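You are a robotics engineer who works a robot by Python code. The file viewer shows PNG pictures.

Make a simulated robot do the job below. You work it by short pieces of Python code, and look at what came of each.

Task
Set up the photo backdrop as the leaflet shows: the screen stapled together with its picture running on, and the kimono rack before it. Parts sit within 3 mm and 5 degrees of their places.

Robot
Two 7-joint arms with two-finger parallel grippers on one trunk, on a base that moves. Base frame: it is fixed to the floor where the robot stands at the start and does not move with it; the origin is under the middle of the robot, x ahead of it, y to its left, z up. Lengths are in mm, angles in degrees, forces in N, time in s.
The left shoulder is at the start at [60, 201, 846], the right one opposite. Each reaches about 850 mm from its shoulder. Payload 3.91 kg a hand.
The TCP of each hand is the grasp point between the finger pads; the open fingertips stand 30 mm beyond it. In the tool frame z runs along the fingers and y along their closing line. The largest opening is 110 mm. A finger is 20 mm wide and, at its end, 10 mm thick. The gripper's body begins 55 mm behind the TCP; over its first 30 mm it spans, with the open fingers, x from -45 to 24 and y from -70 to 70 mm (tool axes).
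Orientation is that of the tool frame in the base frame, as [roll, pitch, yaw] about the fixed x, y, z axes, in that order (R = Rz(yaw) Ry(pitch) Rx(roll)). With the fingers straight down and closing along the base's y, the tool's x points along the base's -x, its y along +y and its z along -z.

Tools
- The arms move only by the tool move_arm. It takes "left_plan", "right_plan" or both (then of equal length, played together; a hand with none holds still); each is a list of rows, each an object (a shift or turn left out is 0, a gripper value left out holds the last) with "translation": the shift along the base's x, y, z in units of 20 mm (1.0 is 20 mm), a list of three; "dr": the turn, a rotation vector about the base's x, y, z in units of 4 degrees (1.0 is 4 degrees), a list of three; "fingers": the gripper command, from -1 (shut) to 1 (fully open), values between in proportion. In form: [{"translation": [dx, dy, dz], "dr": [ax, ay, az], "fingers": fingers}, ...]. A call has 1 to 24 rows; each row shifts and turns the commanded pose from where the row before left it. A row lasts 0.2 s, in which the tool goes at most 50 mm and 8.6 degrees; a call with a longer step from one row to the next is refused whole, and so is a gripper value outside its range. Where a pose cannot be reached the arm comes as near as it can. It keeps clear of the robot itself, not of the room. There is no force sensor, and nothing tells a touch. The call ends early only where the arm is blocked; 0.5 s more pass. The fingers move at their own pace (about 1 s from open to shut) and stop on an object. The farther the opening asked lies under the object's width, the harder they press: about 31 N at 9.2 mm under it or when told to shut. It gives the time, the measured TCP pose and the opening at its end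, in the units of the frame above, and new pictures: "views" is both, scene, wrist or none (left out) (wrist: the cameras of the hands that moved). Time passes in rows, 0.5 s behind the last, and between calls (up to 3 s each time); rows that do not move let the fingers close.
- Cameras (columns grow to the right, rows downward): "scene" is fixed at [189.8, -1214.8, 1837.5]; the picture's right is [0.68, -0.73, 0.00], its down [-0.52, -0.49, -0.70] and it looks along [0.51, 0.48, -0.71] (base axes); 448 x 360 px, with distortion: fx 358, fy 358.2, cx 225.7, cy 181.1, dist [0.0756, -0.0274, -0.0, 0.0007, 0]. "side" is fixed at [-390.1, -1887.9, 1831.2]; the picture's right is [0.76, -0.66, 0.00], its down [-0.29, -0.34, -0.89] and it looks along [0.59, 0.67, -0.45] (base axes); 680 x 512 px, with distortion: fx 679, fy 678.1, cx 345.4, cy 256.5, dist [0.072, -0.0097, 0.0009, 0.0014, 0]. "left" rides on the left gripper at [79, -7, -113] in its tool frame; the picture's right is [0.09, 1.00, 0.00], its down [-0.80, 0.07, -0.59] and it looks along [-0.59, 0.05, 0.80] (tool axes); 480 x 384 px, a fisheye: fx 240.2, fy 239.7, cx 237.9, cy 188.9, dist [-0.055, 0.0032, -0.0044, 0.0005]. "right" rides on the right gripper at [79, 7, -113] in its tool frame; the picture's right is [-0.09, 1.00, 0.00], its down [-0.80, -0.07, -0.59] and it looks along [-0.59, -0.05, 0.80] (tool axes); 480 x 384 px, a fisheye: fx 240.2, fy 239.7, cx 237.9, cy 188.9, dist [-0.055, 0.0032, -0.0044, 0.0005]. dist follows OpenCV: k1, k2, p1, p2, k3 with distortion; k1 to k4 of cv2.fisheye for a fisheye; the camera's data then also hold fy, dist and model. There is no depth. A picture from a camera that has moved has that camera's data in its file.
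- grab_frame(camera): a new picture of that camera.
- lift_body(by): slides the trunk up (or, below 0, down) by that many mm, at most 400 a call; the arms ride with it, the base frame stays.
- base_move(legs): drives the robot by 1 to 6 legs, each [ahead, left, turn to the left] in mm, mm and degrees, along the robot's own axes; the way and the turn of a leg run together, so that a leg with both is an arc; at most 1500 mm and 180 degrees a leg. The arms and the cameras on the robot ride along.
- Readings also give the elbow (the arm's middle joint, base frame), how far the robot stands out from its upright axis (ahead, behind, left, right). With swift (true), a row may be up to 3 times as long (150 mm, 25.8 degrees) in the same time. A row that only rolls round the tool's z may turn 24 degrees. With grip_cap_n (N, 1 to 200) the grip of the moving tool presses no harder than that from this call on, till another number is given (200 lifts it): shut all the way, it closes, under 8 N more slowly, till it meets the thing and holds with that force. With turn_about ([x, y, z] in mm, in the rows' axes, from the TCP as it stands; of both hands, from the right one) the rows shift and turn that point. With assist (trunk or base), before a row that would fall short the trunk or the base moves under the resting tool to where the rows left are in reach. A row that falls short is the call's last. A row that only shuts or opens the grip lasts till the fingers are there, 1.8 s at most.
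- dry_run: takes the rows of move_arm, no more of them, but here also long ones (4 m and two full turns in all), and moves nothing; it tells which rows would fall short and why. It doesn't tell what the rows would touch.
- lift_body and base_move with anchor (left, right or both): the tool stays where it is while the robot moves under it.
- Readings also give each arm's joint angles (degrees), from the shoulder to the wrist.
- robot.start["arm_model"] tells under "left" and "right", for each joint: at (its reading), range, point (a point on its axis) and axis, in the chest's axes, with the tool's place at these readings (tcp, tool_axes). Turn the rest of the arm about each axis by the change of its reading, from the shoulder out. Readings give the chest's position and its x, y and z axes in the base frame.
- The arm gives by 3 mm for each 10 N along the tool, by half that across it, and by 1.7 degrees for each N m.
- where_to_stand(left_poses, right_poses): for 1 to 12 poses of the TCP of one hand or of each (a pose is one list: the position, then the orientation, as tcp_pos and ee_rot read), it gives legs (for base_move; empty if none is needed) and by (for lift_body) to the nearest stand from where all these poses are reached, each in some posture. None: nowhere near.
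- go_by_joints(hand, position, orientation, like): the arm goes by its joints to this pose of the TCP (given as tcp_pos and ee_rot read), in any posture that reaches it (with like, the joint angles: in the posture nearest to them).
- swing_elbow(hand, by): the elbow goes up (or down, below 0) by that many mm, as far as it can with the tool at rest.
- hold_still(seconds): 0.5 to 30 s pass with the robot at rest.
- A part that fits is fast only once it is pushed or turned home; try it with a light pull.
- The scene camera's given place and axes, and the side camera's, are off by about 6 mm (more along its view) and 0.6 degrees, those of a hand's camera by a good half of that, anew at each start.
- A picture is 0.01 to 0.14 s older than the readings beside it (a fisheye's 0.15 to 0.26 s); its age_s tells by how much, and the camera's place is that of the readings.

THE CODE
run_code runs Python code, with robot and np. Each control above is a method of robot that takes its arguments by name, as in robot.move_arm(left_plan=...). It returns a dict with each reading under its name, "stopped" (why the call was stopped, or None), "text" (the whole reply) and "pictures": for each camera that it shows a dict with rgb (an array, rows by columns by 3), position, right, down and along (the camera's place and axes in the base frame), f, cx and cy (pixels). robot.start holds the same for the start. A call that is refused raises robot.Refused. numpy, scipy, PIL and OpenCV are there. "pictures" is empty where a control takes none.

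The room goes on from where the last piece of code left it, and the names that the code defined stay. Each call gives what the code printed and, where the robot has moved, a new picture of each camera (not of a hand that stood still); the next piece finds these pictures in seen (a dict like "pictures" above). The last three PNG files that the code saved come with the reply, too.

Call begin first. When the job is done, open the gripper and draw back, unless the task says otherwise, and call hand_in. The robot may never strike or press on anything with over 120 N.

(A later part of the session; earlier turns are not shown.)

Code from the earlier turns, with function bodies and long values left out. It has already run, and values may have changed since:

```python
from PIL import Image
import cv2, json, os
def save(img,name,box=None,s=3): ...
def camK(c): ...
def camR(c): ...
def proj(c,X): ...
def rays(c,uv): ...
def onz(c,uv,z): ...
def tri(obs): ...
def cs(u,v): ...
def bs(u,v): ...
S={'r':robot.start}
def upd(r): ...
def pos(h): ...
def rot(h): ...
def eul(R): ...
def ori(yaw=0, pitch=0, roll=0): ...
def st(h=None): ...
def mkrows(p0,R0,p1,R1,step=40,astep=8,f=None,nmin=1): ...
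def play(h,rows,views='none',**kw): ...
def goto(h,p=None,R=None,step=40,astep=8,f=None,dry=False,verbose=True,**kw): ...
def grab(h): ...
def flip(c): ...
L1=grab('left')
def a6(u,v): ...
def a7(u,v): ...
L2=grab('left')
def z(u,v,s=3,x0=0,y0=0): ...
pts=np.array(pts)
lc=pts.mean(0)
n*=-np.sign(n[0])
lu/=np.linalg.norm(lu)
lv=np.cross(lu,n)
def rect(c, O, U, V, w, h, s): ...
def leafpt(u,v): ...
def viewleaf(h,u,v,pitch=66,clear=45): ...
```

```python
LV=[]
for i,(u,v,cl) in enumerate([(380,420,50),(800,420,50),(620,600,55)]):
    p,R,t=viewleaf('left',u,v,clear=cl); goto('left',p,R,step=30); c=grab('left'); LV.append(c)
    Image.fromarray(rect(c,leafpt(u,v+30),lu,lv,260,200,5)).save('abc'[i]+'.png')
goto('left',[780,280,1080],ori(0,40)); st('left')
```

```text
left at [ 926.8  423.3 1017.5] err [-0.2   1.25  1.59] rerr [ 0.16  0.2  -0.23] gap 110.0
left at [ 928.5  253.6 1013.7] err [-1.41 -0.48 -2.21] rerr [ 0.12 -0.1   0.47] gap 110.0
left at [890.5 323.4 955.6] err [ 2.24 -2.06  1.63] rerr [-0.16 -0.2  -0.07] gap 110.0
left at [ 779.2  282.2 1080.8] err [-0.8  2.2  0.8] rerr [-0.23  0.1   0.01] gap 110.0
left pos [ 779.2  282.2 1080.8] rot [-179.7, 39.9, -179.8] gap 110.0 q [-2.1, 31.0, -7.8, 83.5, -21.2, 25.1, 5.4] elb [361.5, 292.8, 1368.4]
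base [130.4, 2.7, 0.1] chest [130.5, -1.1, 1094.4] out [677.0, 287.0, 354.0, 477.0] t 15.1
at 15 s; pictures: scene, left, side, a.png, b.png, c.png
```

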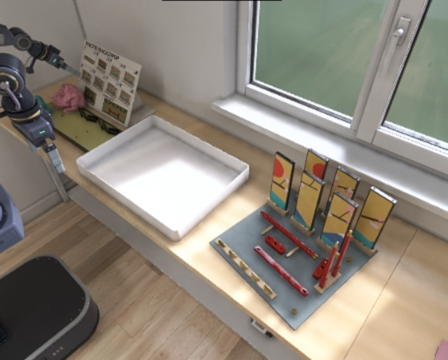

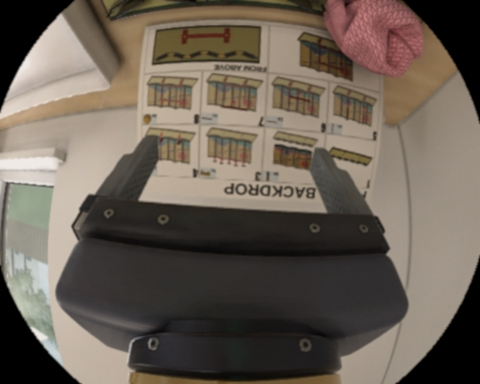

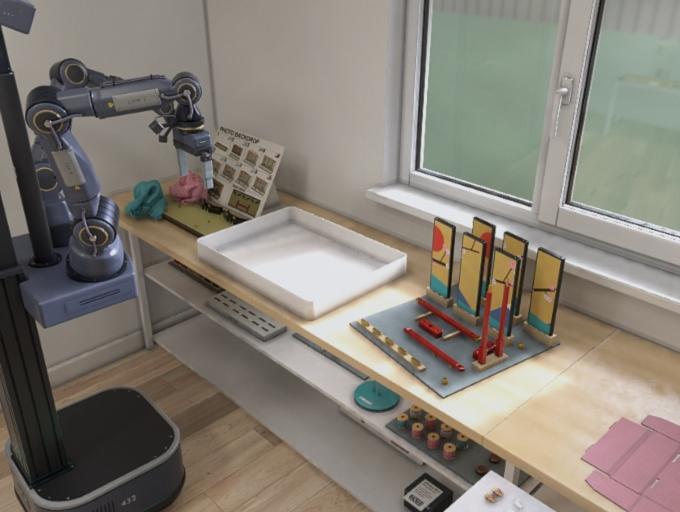

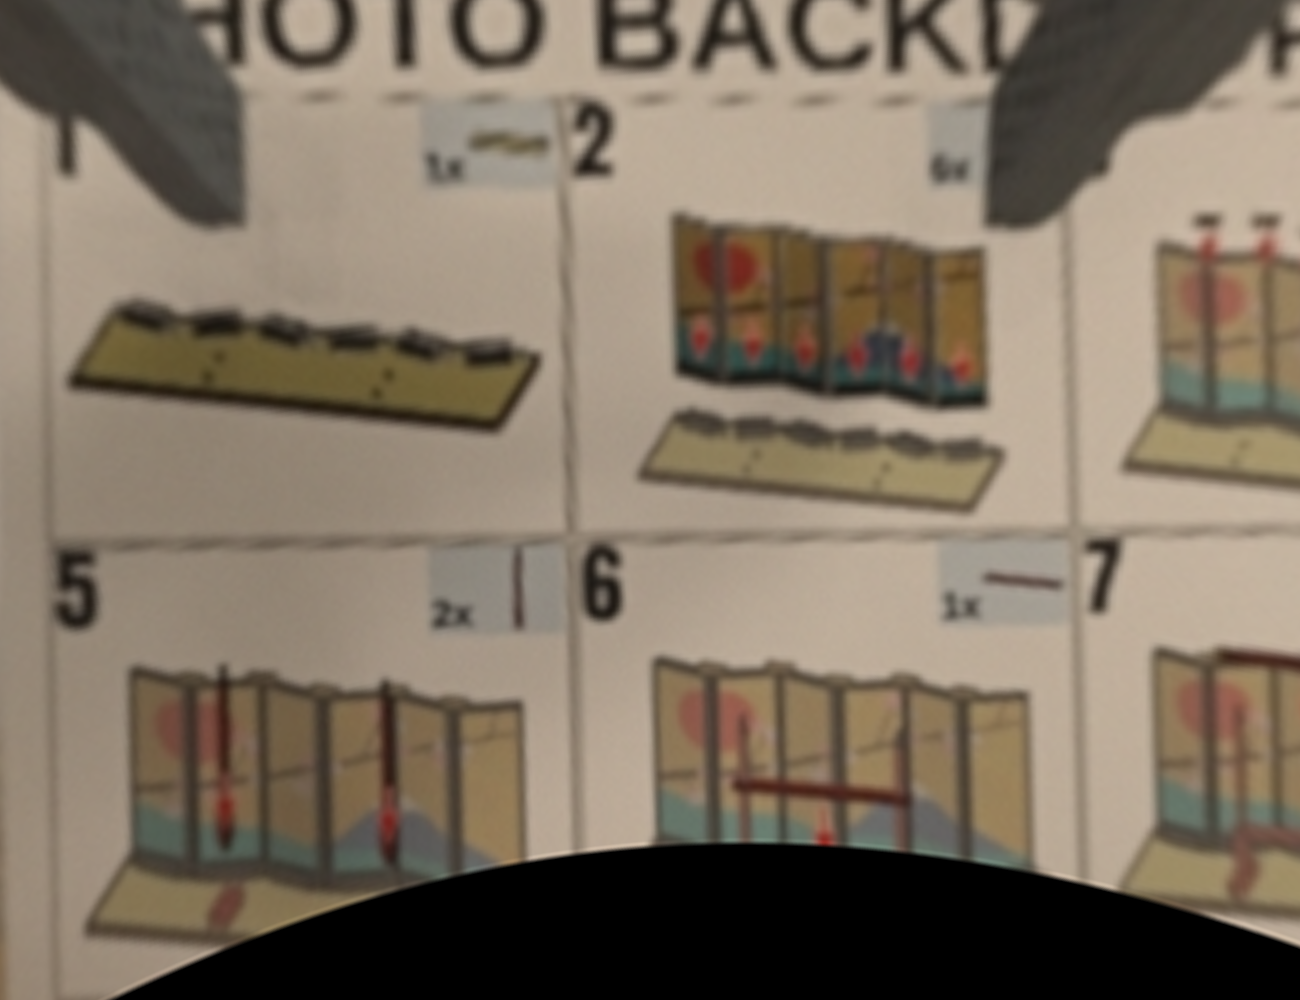

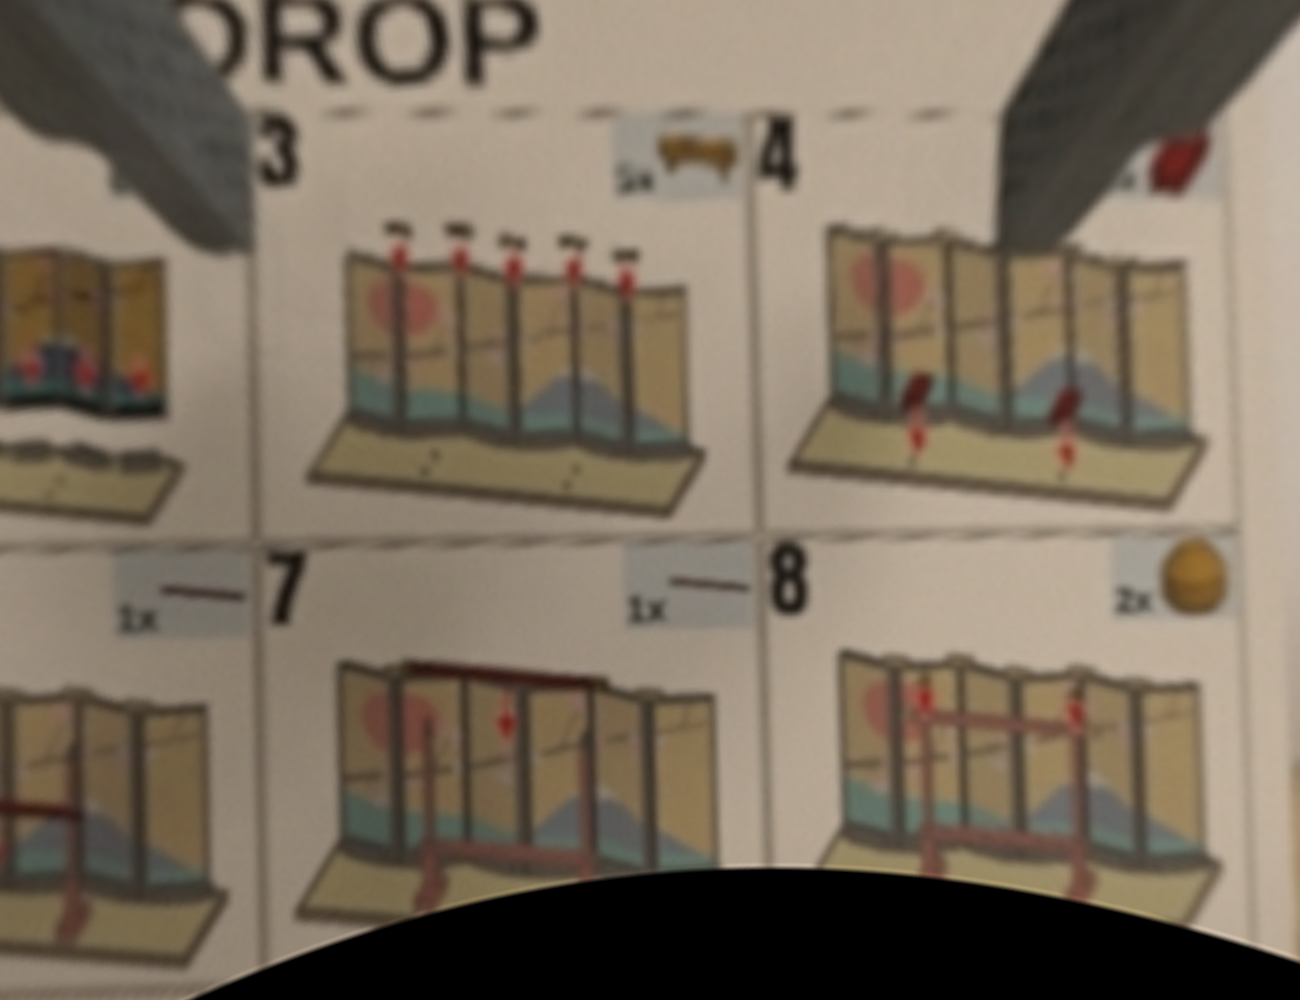

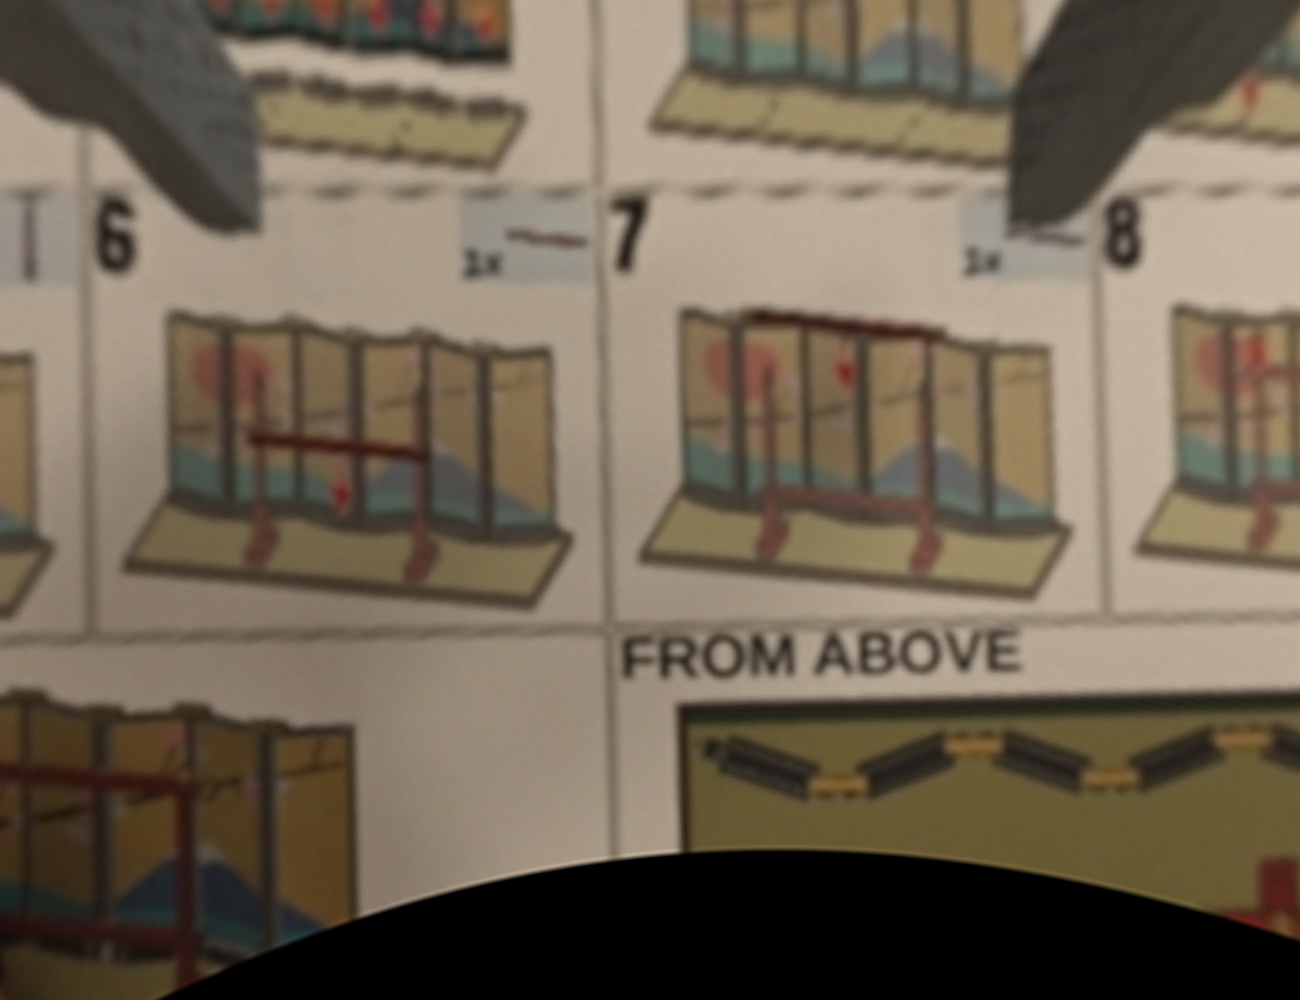

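```python
B=[]
for p,R in [([760,300,1080],ori(0,0)),([760,450,1040],ori(0,0)),([780,180,1000],ori(0,0))]:
    goto('left',p,R,step=30); c=grab('left'); B.append(c)
def top(c,cx,cy,zz,w,h,s):  # view from above, as the robot stands: up = +x, right = -y
    return rect(c,[cx,cy,zz],[0,-1,0],[-1,0,0],w,h,s)
Image.fromarray(top(B[0],760,350,812,750,450,1.8)).save('a.png')
Image.fromarray(top(B[1],760,500,812,500,450,2.4)).save('b.png')
Image.fromarray(top(B[2],760,220,812,400,300,3.2)).save('c.png')
```

```text
left at [ 760.8  299.  1079.3] err [ 0.8 -1.  -0.7] rerr [-0.2  0.  -0. ] gap 110.0
left at [ 758.5  450.  1041.4] err [-1.5  0.   1.4] rerr [-0.2  0.  -0.1] gap 110.0
left at [ 781.3  179.7 1000.2] err [ 1.3 -0.3  0.2] rerr [ 0.5  0.2 -0. ] gap 110.0
at 21 s; pictures: scene, left, side, a.png, b.png, c.png
```

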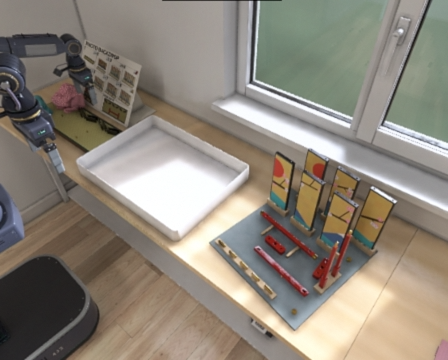

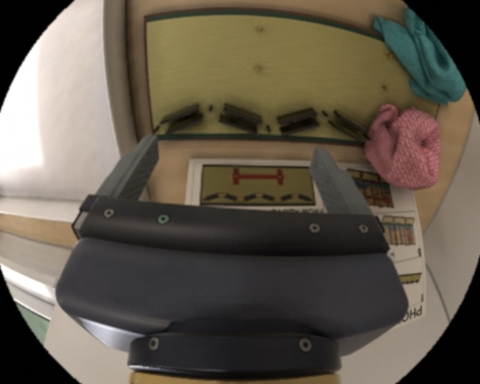

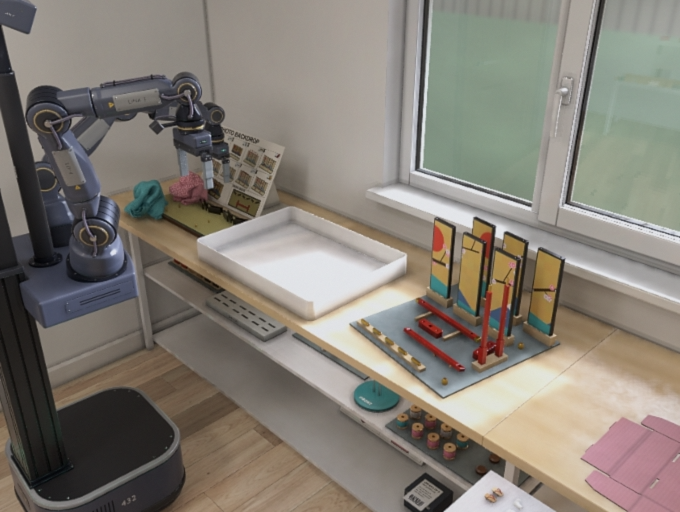

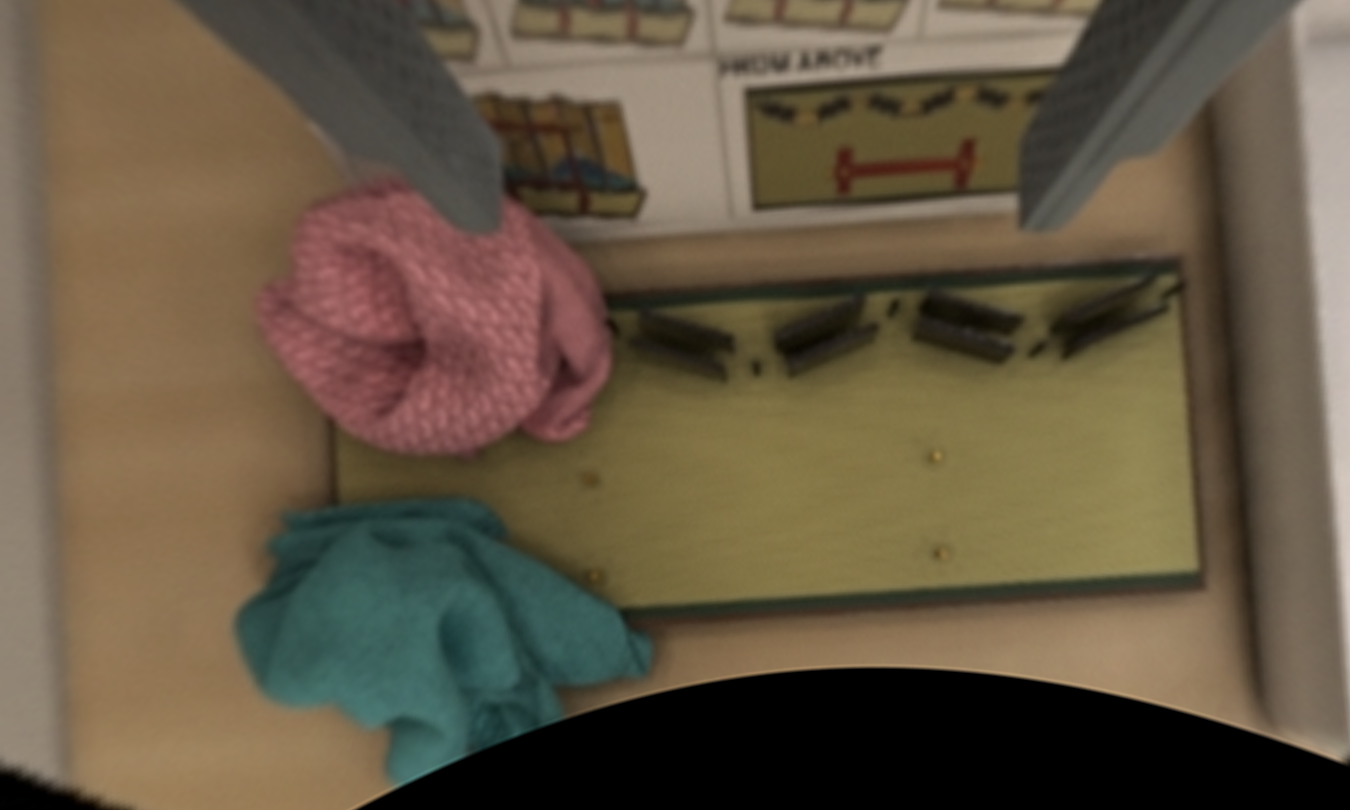

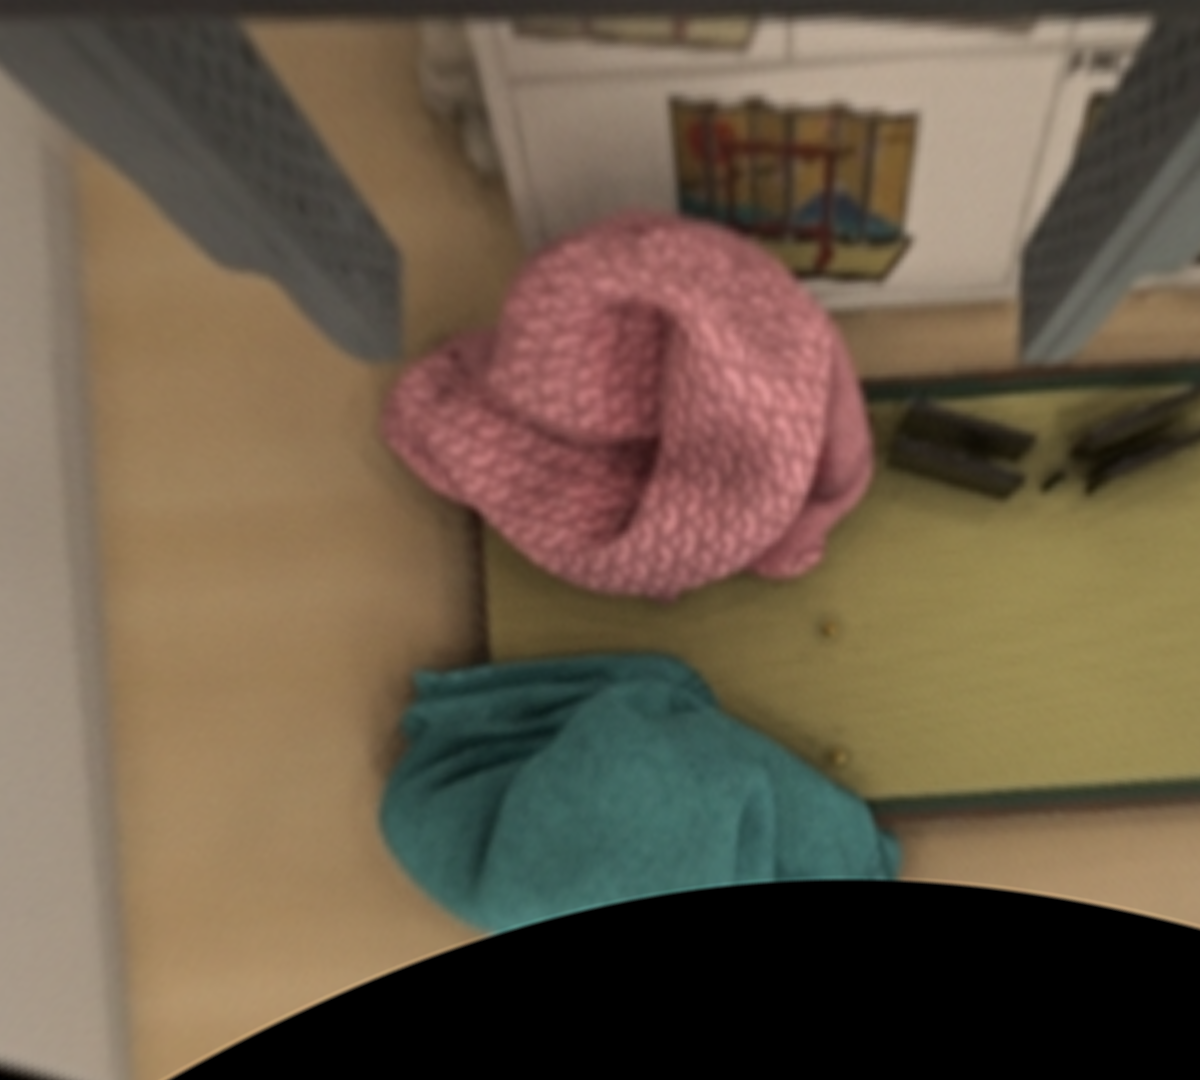

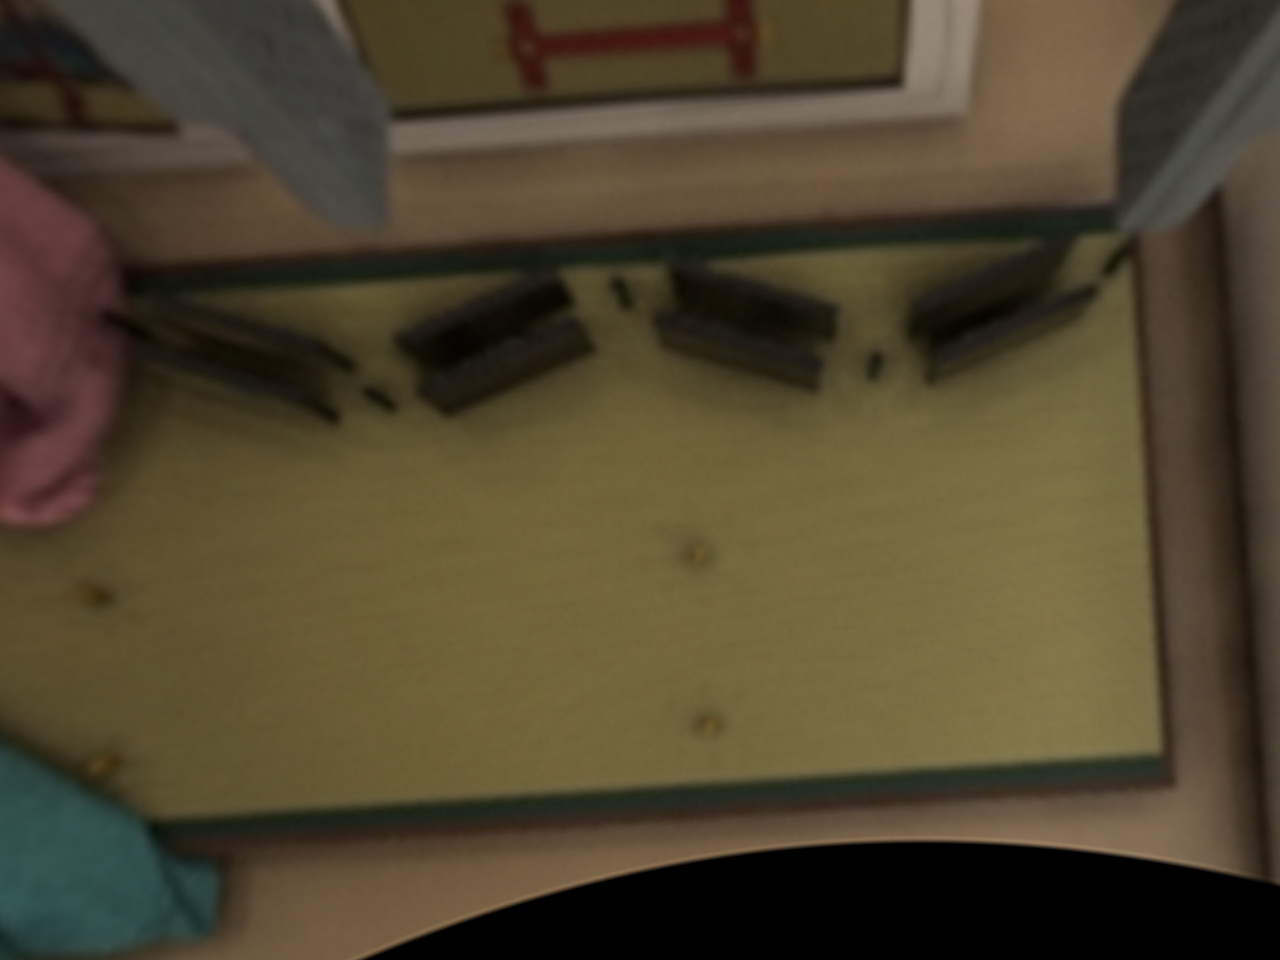

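```python
import time
for i in range(3):
    r=upd(robot.move_arm(left_plan=[{}])); print(pos('left'),r['left_ee_rot'],pos('right'),r['right_ee_rot'])
for i in range(6):
    r=upd(robot.move_arm(left_plan=[{'translation':[0,0,0.5 if i%2==0 else -0.5]}])); print(pos('left'),r['left_ee_rot'],pos('right'),r['right_ee_rot'],r['time'])
def toppt(c,u,v,cx,cy,zz,w,h,s):
    X=np.array([cx-((v+.5)/s-h/2),cy-((u+.5)/s-w/2),zz]); return (c,proj(c,X)[0])
A0=lambda u,v:toppt(B[0],u,v,760,350,812,750,450,1.8)
A1=lambda u,v:toppt(B[1],u,v,760,500,812,500,450,2.4)
A2=lambda u,v:toppt(B[2],u,v,760,220,812,400,300,3.2)
print('pin LB',tri([A0(590,480),A1(829,630),A2(95,596)]))
print('pin LF',tri([A0(594,577),A1(840,758),A2(103,767)]))
print('pin RB',tri([A0(936,456),A2(698,554)]))
print('pin RF',tri([A0(941,553),A2(708,725)]))
print('corner FR',tri([A0(1203,580),A2(1172,775)]))
print('pink pit',tri([A0(420,352),A1(658,440)]))
print('pink ridge',tri([A0(400,250),A1(665,310)]))
print('pink tip',tri([A0(258,305),A1(385,415)]))
print('pink low',tri([A0(560,438),A1(790,575)]))
print('teal tip',tri([A0(650,672),A1(897,875),A2(215,925)]))
print('teal tip2',tri([A0(283,515),A1(415,678)]))
print('teal top',tri([A0(465,595),A1(765,772)]))
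```

```text
[ 781.3  179.9 1000.1] [179.5, -0.2, -180.0] [ 386.3 -407.5 1249.1] [-180.0, -0.1, -179.9]
[ 781.3  179.9 1000.1] [179.5, -0.2, -180.0] [ 386.3 -407.5 1249. ] [179.9, -0.1, -179.9]
[ 781.3  179.8 1000.1] [179.5, -0.2, -180.0] [ 386.3 -407.5 1249.1] [-180.0, -0.1, -179.9]
[ 781.2  180.2 1011.4] [179.5, -0.2, -180.0] [ 386.4 -407.5 1249.1] [-180.0, -0.1, -179.9] 22.9
[ 781.5  181.4 1000.2] [179.5, -0.2, 179.9] [ 386.4 -407.5 1249. ] [179.9, -0.1, -179.9] 23.6
[ 781.   181.3 1011.2] [179.5, -0.1, -180.0] [ 386.2 -407.5 1249.1] [-180.0, -0.1, -179.9] 24.3
[ 780.6  180.7 1000.7] [179.5, -0.2, -180.0] [ 386.5 -407.4 1249. ] [-180.0, -0.1, -179.9] 24.9
[ 779.5  180.  1012.1] [179.5, -0.1, -180.0] [ 386.1 -407.5 1249.1] [-180.0, -0.1, -179.9] 25.5
[781.3 180.4 999.4] [179.5, -0.2, -180.0] [ 386.3 -407.4 1249.1] [179.9, -0.1, -179.9] 26.2
pin LB (array([722.99, 402.24, 794.75]), [[0.0, 1.8], [-0.1, -0.9], [0.1, -1.1]])
pin LF (array([666.88, 398.24, 797.5 ]), [[-0.5, 1.8], [0.3, -1.0], [0.3, -0.9]])
pin RB (array([735.27, 202.54, 802.05]), [[-0.0, 1.5], [0.1, -1.9]])
pin RF (array([679.9 , 199.34, 798.98]), [[0.2, 1.4], [-0.1, -1.8]])
corner FR (array([663.47,  45.32, 792.69]), [[0.3, 0.9], [-0.4, -1.2]])
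pink pit (array([781.66, 470.67, 854.41]), [[0.1, 2.7], [-0.3, -3.2]])
pink ridge (array([819.19, 466.49, 878.44]), [[0.1, 1.2], [-0.1, -1.4]])
pink tip (array([823.39, 601.07, 785.5 ]), [[0.0, -0.5], [0.0, 0.6]])
pink low (array([746.25, 419.35, 795.14]), [[-0.0, 1.2], [-0.0, -1.4]])
teal tip (array([611.31, 369.85, 782.54]), [[0.1, 2.7], [-0.1, -2.1], [-0.2, -0.9]])
teal tip2 (array([701.96, 587.15, 785.27]), [[-0.1, 1.0], [0.1, -1.3]])
teal top (array([662.92, 433.32, 884.27]), [[-0.3, 2.3], [0.1, -2.9]])
at 26 s; pictures: scene, side
```

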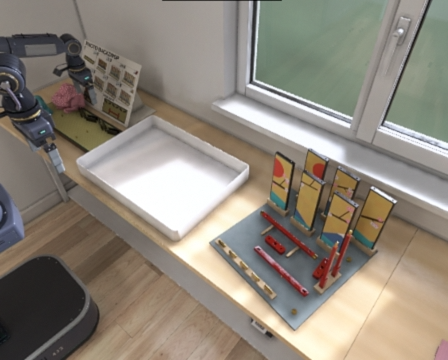

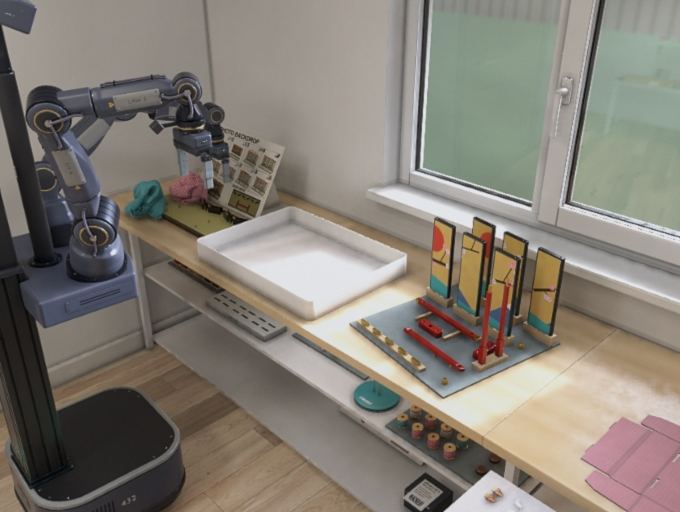

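```python
def look(h,wait=0.5):
    if wait: upd(robot.hold_still(seconds=wait))
    r=robot.grab_frame(camera=h); c=dict(r['pictures'][h]); 
    if h+'_tcp_pos' in r: S['r']=r
    c['tp']=pos(h); c['tR']=rot(h); c['gap']=S['r'][h+'_finger_gap']; c['hand']=h
    return c
goto('left',[780,460,1000],ori(0,0),step=30); C1=look('left')
goto('left',[720,460,1000],ori(0,0),step=30); C2=look('left')
goto('left',[760,400,990],ori(0,0,25),step=30); C3=look('left')
for c,nm in zip([C1,C2,C3],'abc'): save(c['rgb'][:230][::-1,::-1],nm+'.png',s=3)
print(C1['position'],C1['tp']+C1['tR'].apply([79,-7,-113]))
print(C2['position'],C2['tp']+C2['tR'].apply([79,-7,-113]))
print(C3['position'],C3['tp']+C3['tR'].apply([79,-7,-113]))
for c in [C1,C2,C3]: print(c['tR'].inv().apply(c['position']-c['tp']), (camR(c)@c['tR'].as_matrix()).round(4).tolist())
```

```text
left at [ 777.3  462.6 1001.1] err [-2.7  2.6  1.1] rerr [ 0.2 -0.2  0. ] gap 110.0
left at [ 719.5  458.7 1000.5] err [-0.5 -1.3  0.5] rerr [-0.3  0.2 -0.1] gap 110.0
left at [763.2 399.5 988.7] err [ 3.2 -0.5 -1.3] rerr [0.5 0.1 0.2] gap 110.0
[ 698.7  453.7 1113.7] [ 697.91  454.6  1115.01]
[ 642.8  452.2 1113.4] [ 640.88  452.43 1113.91]
[ 683.2  345.3 1087.5] [ 684.03  344.89 1087.63]
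[  78.21   -7.91 -111.69] [[0.0872, 0.9962, 0.0017], [-0.8011, 0.0711, -0.5943], [-0.5922, 0.0505, 0.8042]]
[  77.08   -7.22 -112.5 ] [[0.0865, 0.9963, -0.0008], [-0.8012, 0.0691, -0.5944], [-0.5921, 0.0521, 0.8042]]
[  79.83   -6.69 -112.71] [[0.0891, 0.996, -0.0007], [-0.8018, 0.0713, -0.5933], [-0.5909, 0.0535, 0.805]]
at 33 s; pictures: scene, left, side, a.png, b.png, c.png
```

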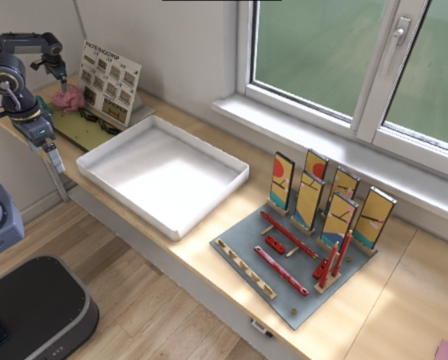

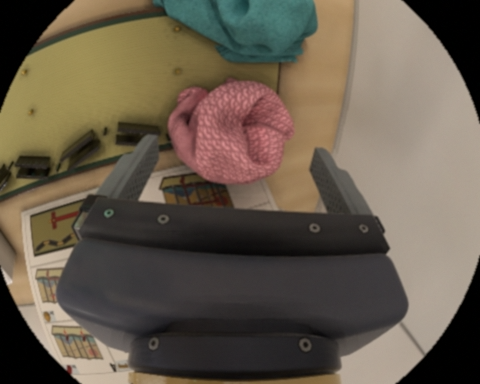

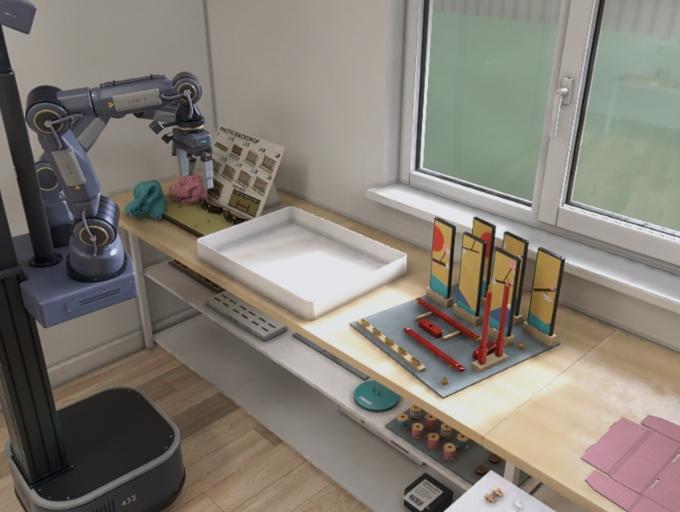

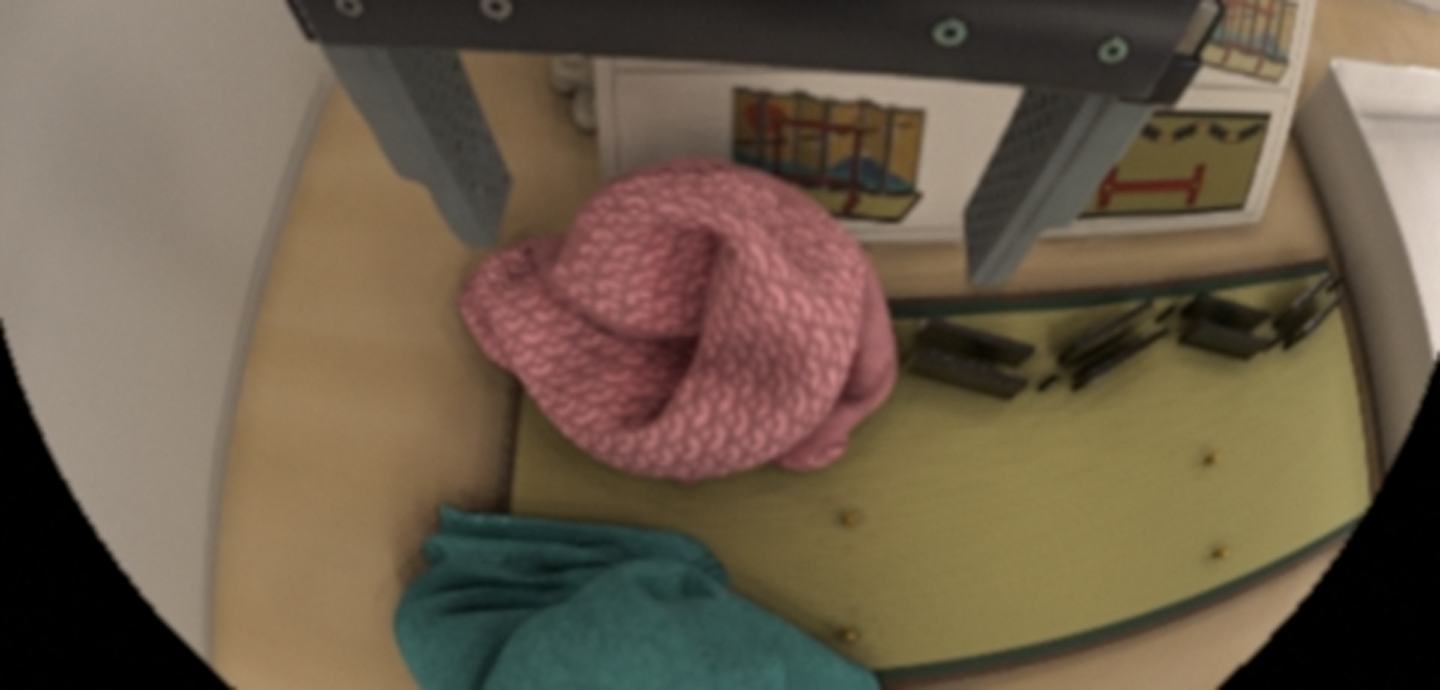

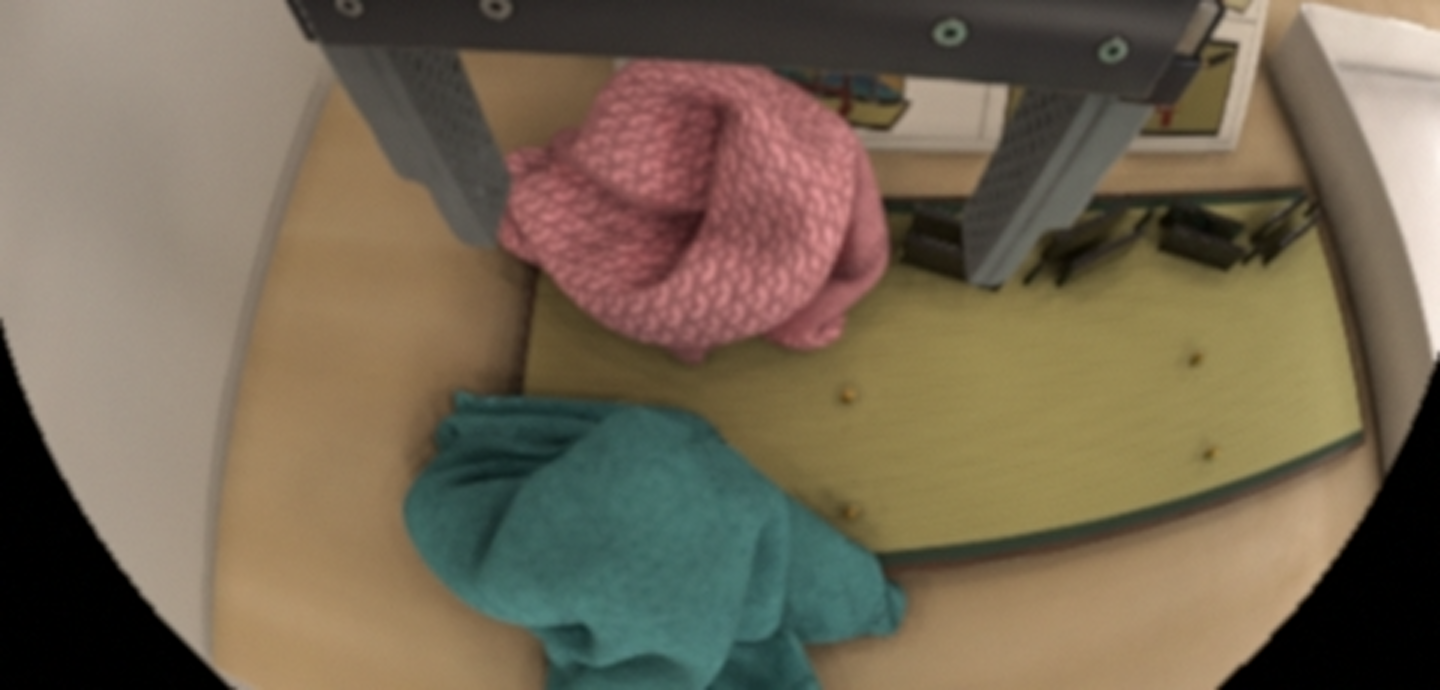

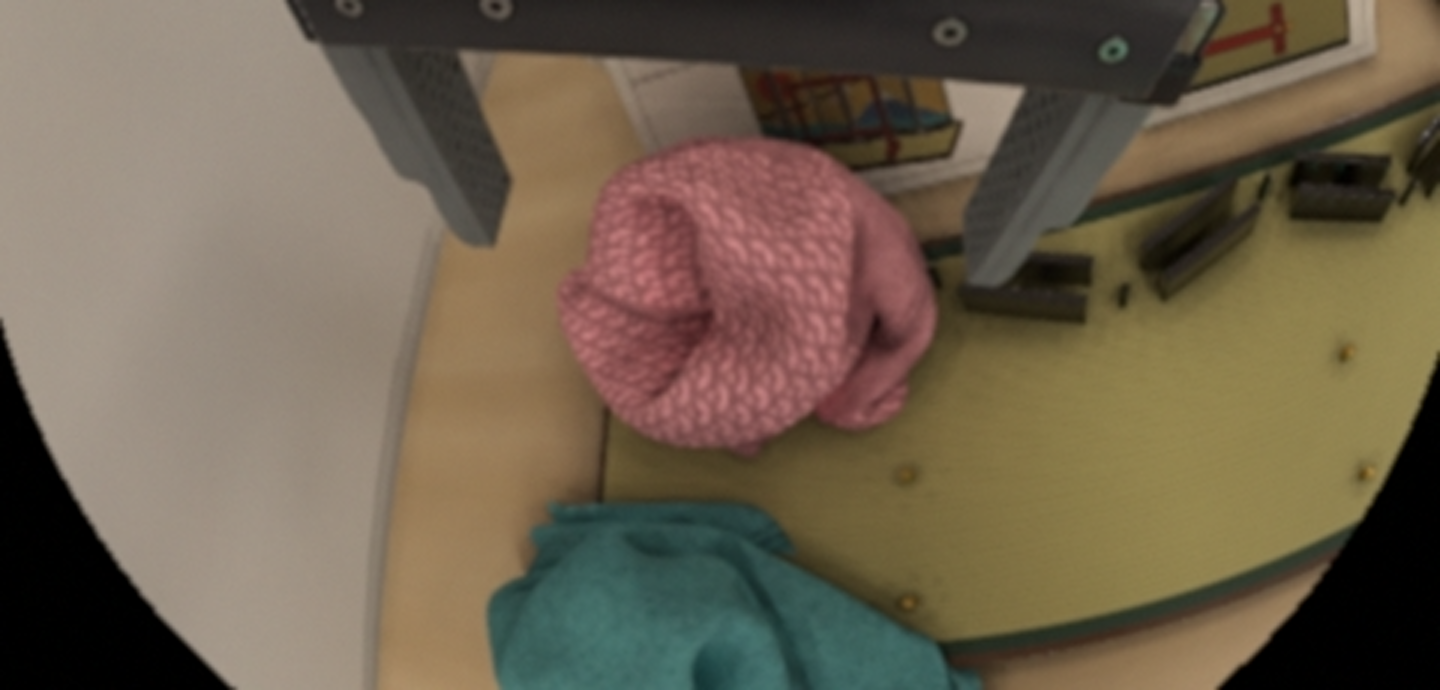

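```python
def gray(a): return cv2.cvtColor(np.ascontiguousarray(a),cv2.COLOR_RGB2GRAY).astype(np.float32)
def sweep(cs_,cx,cy,w,h,zs,s=1,win=9):
    cost=[];cols=[]
    for zz in zs:
        ims=[top(c,cx,cy,zz,w,h,s).astype(np.float32) for c in cs_]
        gs=[]
        for im in ims:
            g=im.mean(2); m=cv2.blur(g,(win,win)); g=g-m; gs.append(g)
        sc_=0;k=0
        for i in range(len(gs)):
            for j in range(i):
                sc_=sc_+cv2.blur(gs[i]*gs[j],(win+4,win+4))/np.sqrt((cv2.blur(gs[i]**2,(win+4,win+4))+1)*(cv2.blur(gs[j]**2,(win+4,win+4))+1));k+=1
        cost.append(sc_/k); cols.append(ims[0])
    cost=np.array(cost); i=cost.argmax(0); cols=np.array(cols)
    return np.array(zs)[i],cost.max(0),np.take_along_axis(cols,i[None,:,:,None],0)[0].astype(np.uint8)
H,q,col=sweep([C1,C2,C3],740,480,260,300,np.arange(775,910,2.))
for i in range(10,300,10):
    print(int(740+150-i),' '.join(('%3d'%(H[i,j]-780) if q[i,j]>0.45 else '  .') for j in range(10,260,10)))
print('   ',' '.join('%3d'%(480+130-j) for j in range(10,260,10)))
save(np.hstack([col,cv2.applyColorMap(((H-775)/135*255).astype(np.uint8),cv2.COLORMAP_JET)[...,::-1]*(q>0.4)[...,None]]).astype(np.uint8),'a.png',s=2.5)
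```

```text
880   .   .   .   .   .   .   .   .   .   .   .  63   .   .  57   .   .  53  37  31  13  11  -5  29   .
870   .   .   .   .   .   .   .  59   .   .   .   .   .   .   .  73  67  67   .  19  17  15   5   7  -1
860   .   .   . 129 129   .   .   .   .   .   .   .   .   .   .  77  71  67   .   .   .   .  13  15   .
850   .   .   .   .   .   .   .   .   .   .   . 103 105   .   .   .   .  71   .   .   .   .  29   .   .
840   .   .   .   .   .   .   .   .   .   .   .   .  -5   .   .  87   .   .   .   7   .   .  11   3   .
830   .   .   .  43   .   .   .   .   .   .   .   .   .   .   .   .  37  91  25   9   .   .  15   .   .
820   .   .   .  49  49   .   .  81   . 105 111 119 121   .   .   .  35  93   .   .   .  47   .   .   .
810   .   .   .   .  53   .   .   .  95 103 103  99  83 123 123 119  33   .  95  83  49  47  15   .   .
800   .   .   .   .  55  59  61  59  87  91  91  85  75   .   . 117 111   .  97  83  55  45  21  11  11
790   .   .  17   .  55  59  59  57  57  57  81  51  69  73   .  91 109 101  81  83  59  43  23  17  17
780   .   .  19  27   .  55  57  55  55  59  59   .  71  73  77  81  81  99  77  53  39  39   .   .  23
770   .   .   .   .   .   .  53  57  59  63  63   .  77  79  79  79  83  91  51  31  31  37   .   .   .
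760   .   .   .   .  17  47  51  57  63  65  65   .  79  81  81  81  81  83  53  19  19   .   .   .   .
750   .   .   .   9  17  17  49  53  49  65  69  77  81  81  79  79  49  25  13  21  23   .   .   .   .
740   .   .   .   .  15  17  23   .  49  51  47  75  73  75  43  45  47  23  25   .   .   .   .   .   .
730   .   .   .   7  15  17  21   .   .  53  47  43  43  23   .   .   .   .   .  11  13   .   .   .   .
720   .   .   .   .  13  17  21  21  23  21  23  13  13  17   .   .   .   .   .  15  15   .   .   .   .
710   .   .   .  19  21  17  21  25  23  23   .  17   .   .  19   .   .   .   .   .   .   .   .   .   .
700   .   .   .  21  25  29  33  35  29   . 105   .  69  63   .   .   .   .   .   .   .   .   .   .   .
690   .   .   .  27  33  39  41   .   .   .   .   .   .   .   .   .  25   .   .   .   .   .   .   .   .
680   .   .   .   .  41  47  41   .   .   .   .   . 119 117   .   .   .   .  29   .  25   .   .   .   .
670   .   .   .   .  43  47  95   .   .   .   .   . 121 121 121   .   .   .  25  25  29  25   .   .   .
660   .   .   .   .  53  57   .   .  97   .   .   .   .   .   .   .   .   .   .  25  21  19  13  11  11
650   .  51  49   .   .   .   .  97  97   .   .   .   .   .   .   .   .   .   .   .   .  21   7  11  11
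640  13  51  51   .   .   .   .   .   .   .   .   .   .   .   .   .   .   .   .   .   .   .   .   1   .
630   .   .  55   .   .   .   .   .   .   .   .   .   .   .   .   .   .   .   .   .   .   .   .   .   .
620   .   .   .   .   .   .   .   .   .   .   .   .   .   .   .   .   .   .   .   .   .   .   .   .   .
610   .   .   .   .   .   .   .   .   .   .   .   .   .   .   .   .   .   .   .   .   .   .   .   .   .
600   .   .   .   .   .   .   .   .   .   .   .   .   .   .   .   .   .   .   .   .   .   .   .   .   .
    600 590 580 570 560 550 540 530 520 510 500 490 480 470 460 450 440 430 420 410 400 390 380 370 360
at 33 s; pictures: a.png
```

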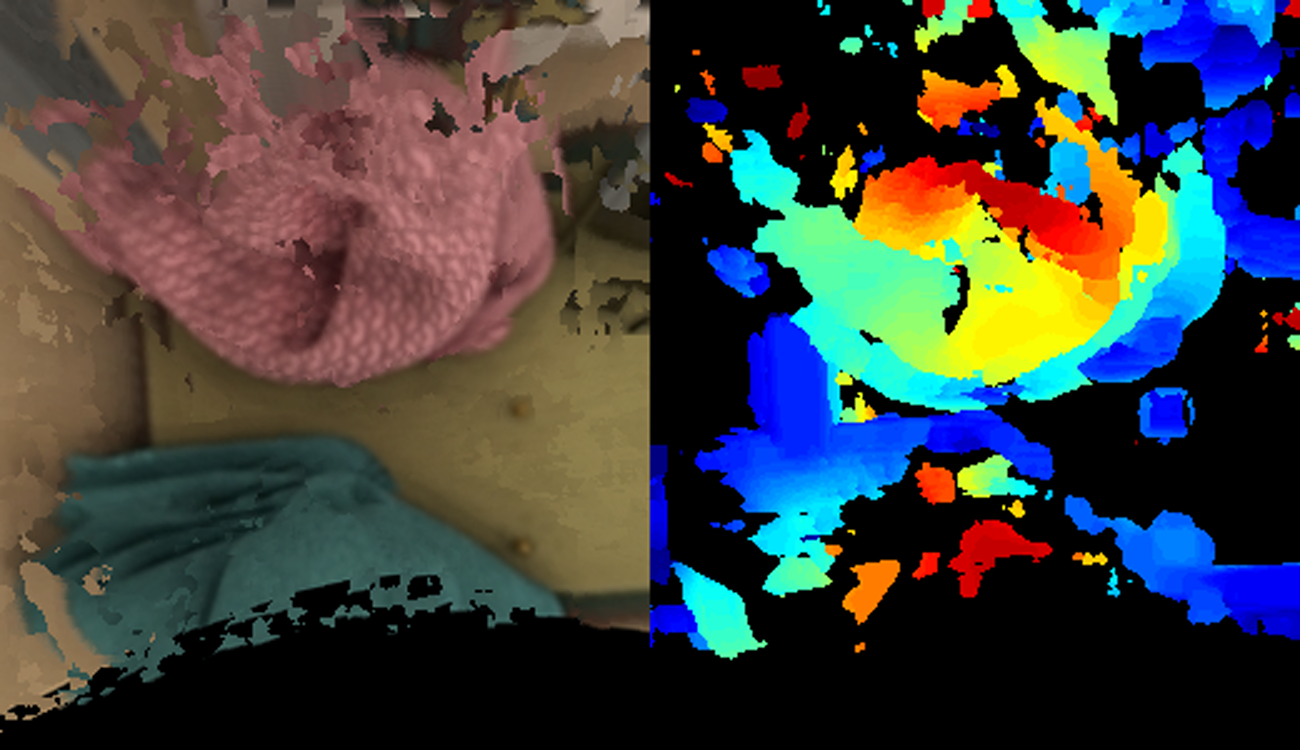

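```python
goto('left',[805,470,1020],ori(90,0),step=30); C4=look('left'); st('left')
goto('left',[805,530,1020],ori(90,0),step=30); C5=look('left')
goto('left',[845,500,1020],ori(90,0),step=30); C6=look('left')
H,q,col=sweep([C4,C5,C6],820,480,260,200,np.arange(775,910,2.))
for i in range(10,200,10):
    print(int(820+100-i),' '.join(('%3d'%(H[i,j]-780) if q[i,j]>0.45 else '  .') for j in range(10,260,10)))
print('   ',' '.join('%3d'%(480+130-j) for j in range(10,260,10)))
save(np.hstack([col,cv2.applyColorMap(((H-775)/135*255).astype(np.uint8),cv2.COLORMAP_JET)[...,::-1]*(q>0.4)[...,None]]).astype(np.uint8),'a.png',s=2.5)
save(C5['rgb'][:230][::-1,::-1],'b.png',s=3)
```

```text
left at [ 783.4  437.2 1003.6] err [-21.6 -32.8 -16.4] rerr [  8.87   8.47 -39.85] gap 110.0
left pos [ 783.6  437.  1003.6] rot [169.2, 5.2, -130.6] gap 110.0 q [13.1, 73.7, -15.6, 2.4, -16.4, 99.6, 30.2] elb [503.9, 304.8, 1161.5]
base [130.4, 2.7, 0.1] chest [132.2, -0.5, 1095.3] out [723.0, 287.0, 490.0, 476.0] t 35.4
left at [ 783.5  441.4 1004.9] err [-21.5 -88.6 -15.1] rerr [  9.03   8.14 -38.33] gap 110.0
left at [ 783.9  441.1 1004.6] err [-61.1 -58.9 -15.4] rerr [  8.68   7.97 -37.68] gap 110.0
910  59  65  53  59  21  35  57  79  81  75  11  95 117 121   9   .  -5  17  35  37  41  27  43  63 127
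900  65  71  79  67  73  33  53  73  81  97  97  31 109 129  -5  -5  -5  25  43  51  59  61  57  61 105
890  73  79  -1   9  11  87  49  59  89  95 111 123 123  -3   3  -1  17  15  55  69  77  77  75  75  35
880  63  69  93  99  23  33  35  41  89 103 109 119 121  73  23  23  33  39  67  81  87  97  95  95  55
870  89  75  83  93 113  45  47  57  61 105 119 123 129  93  57  49  47   1  -5  89 103 111 111 113  67
860  91 101 109  95 103 127  59  73  81  81 113 129 129  97 113  93  71  67   7  19 121 123 125 129 127
850  85 109 111 121 129 115 123   9  85  97 105 109 127 113 119 127  97  -5  83  -3  47  49  51 129 101
840  93 117 105 111 117 123 129   9  25  47 119 121 129  65 129 129 119 119   5   1  -3  -1  75  77 123
830 105 119 113 119 125 129  73  89  21  55  57  73  89  87 107  -5  67  -5   5  49  15  37 101 103 103
820 107 113 119 127  45  57  -5  13  19   3  57  85  91 109 109   1  -5  -5   7  51  -5  15  77 127 129
810 119 127 127  -5  -5  -5  23  13  15  -5  59  61  81 107 125  -5  -5  -5  11  53  95  31  57 117 121
800 121 127  31  21  21  -3  17  29  31  -5   3  25  75  87 117 129  -5  -3  -3  57  97  -5  75  97 101
790 127 121   9  15  47  73  85  77  51   1  23  45  47  71  93 113   1   1  23  61 109  27  73 129 127
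780 113  -3   9  23  37  53  55  81 105   1  19  39  59  77  93 113 129  -5   3  67  91  69  79 129   .
770 115 119 129  19  33  45  59  83  95 109  29  47  69  87 101 121  89 115  25  59 101 101 117 129   .
760 113 121 129  -1  15  31  45  61  77  93  17  29  71  91 107 127 125   1  35  87 123  75 119   .   .
750   .   .  -5  -3  13  27  43  59  77  91 107 123 129 107 121 129  33  75 111 127  61 111 129   .   .
740   .   .   .  -3  11  27  37  59  75  75  89 105 121  81  -5  25  55  83 113   9  69  95 123   .   .
730   .   .  -5  -5  -5  11  25  41  57  73  89 105 115 129  75 109 129 107 129  -5  -5  53 117   . 129
    600 590 580 570 560 550 540 530 520 510 500 490 480 470 460 450 440 430 420 410 400 390 380 370 360
at 37 s; pictures: scene, left, side, a.png, b.png
```

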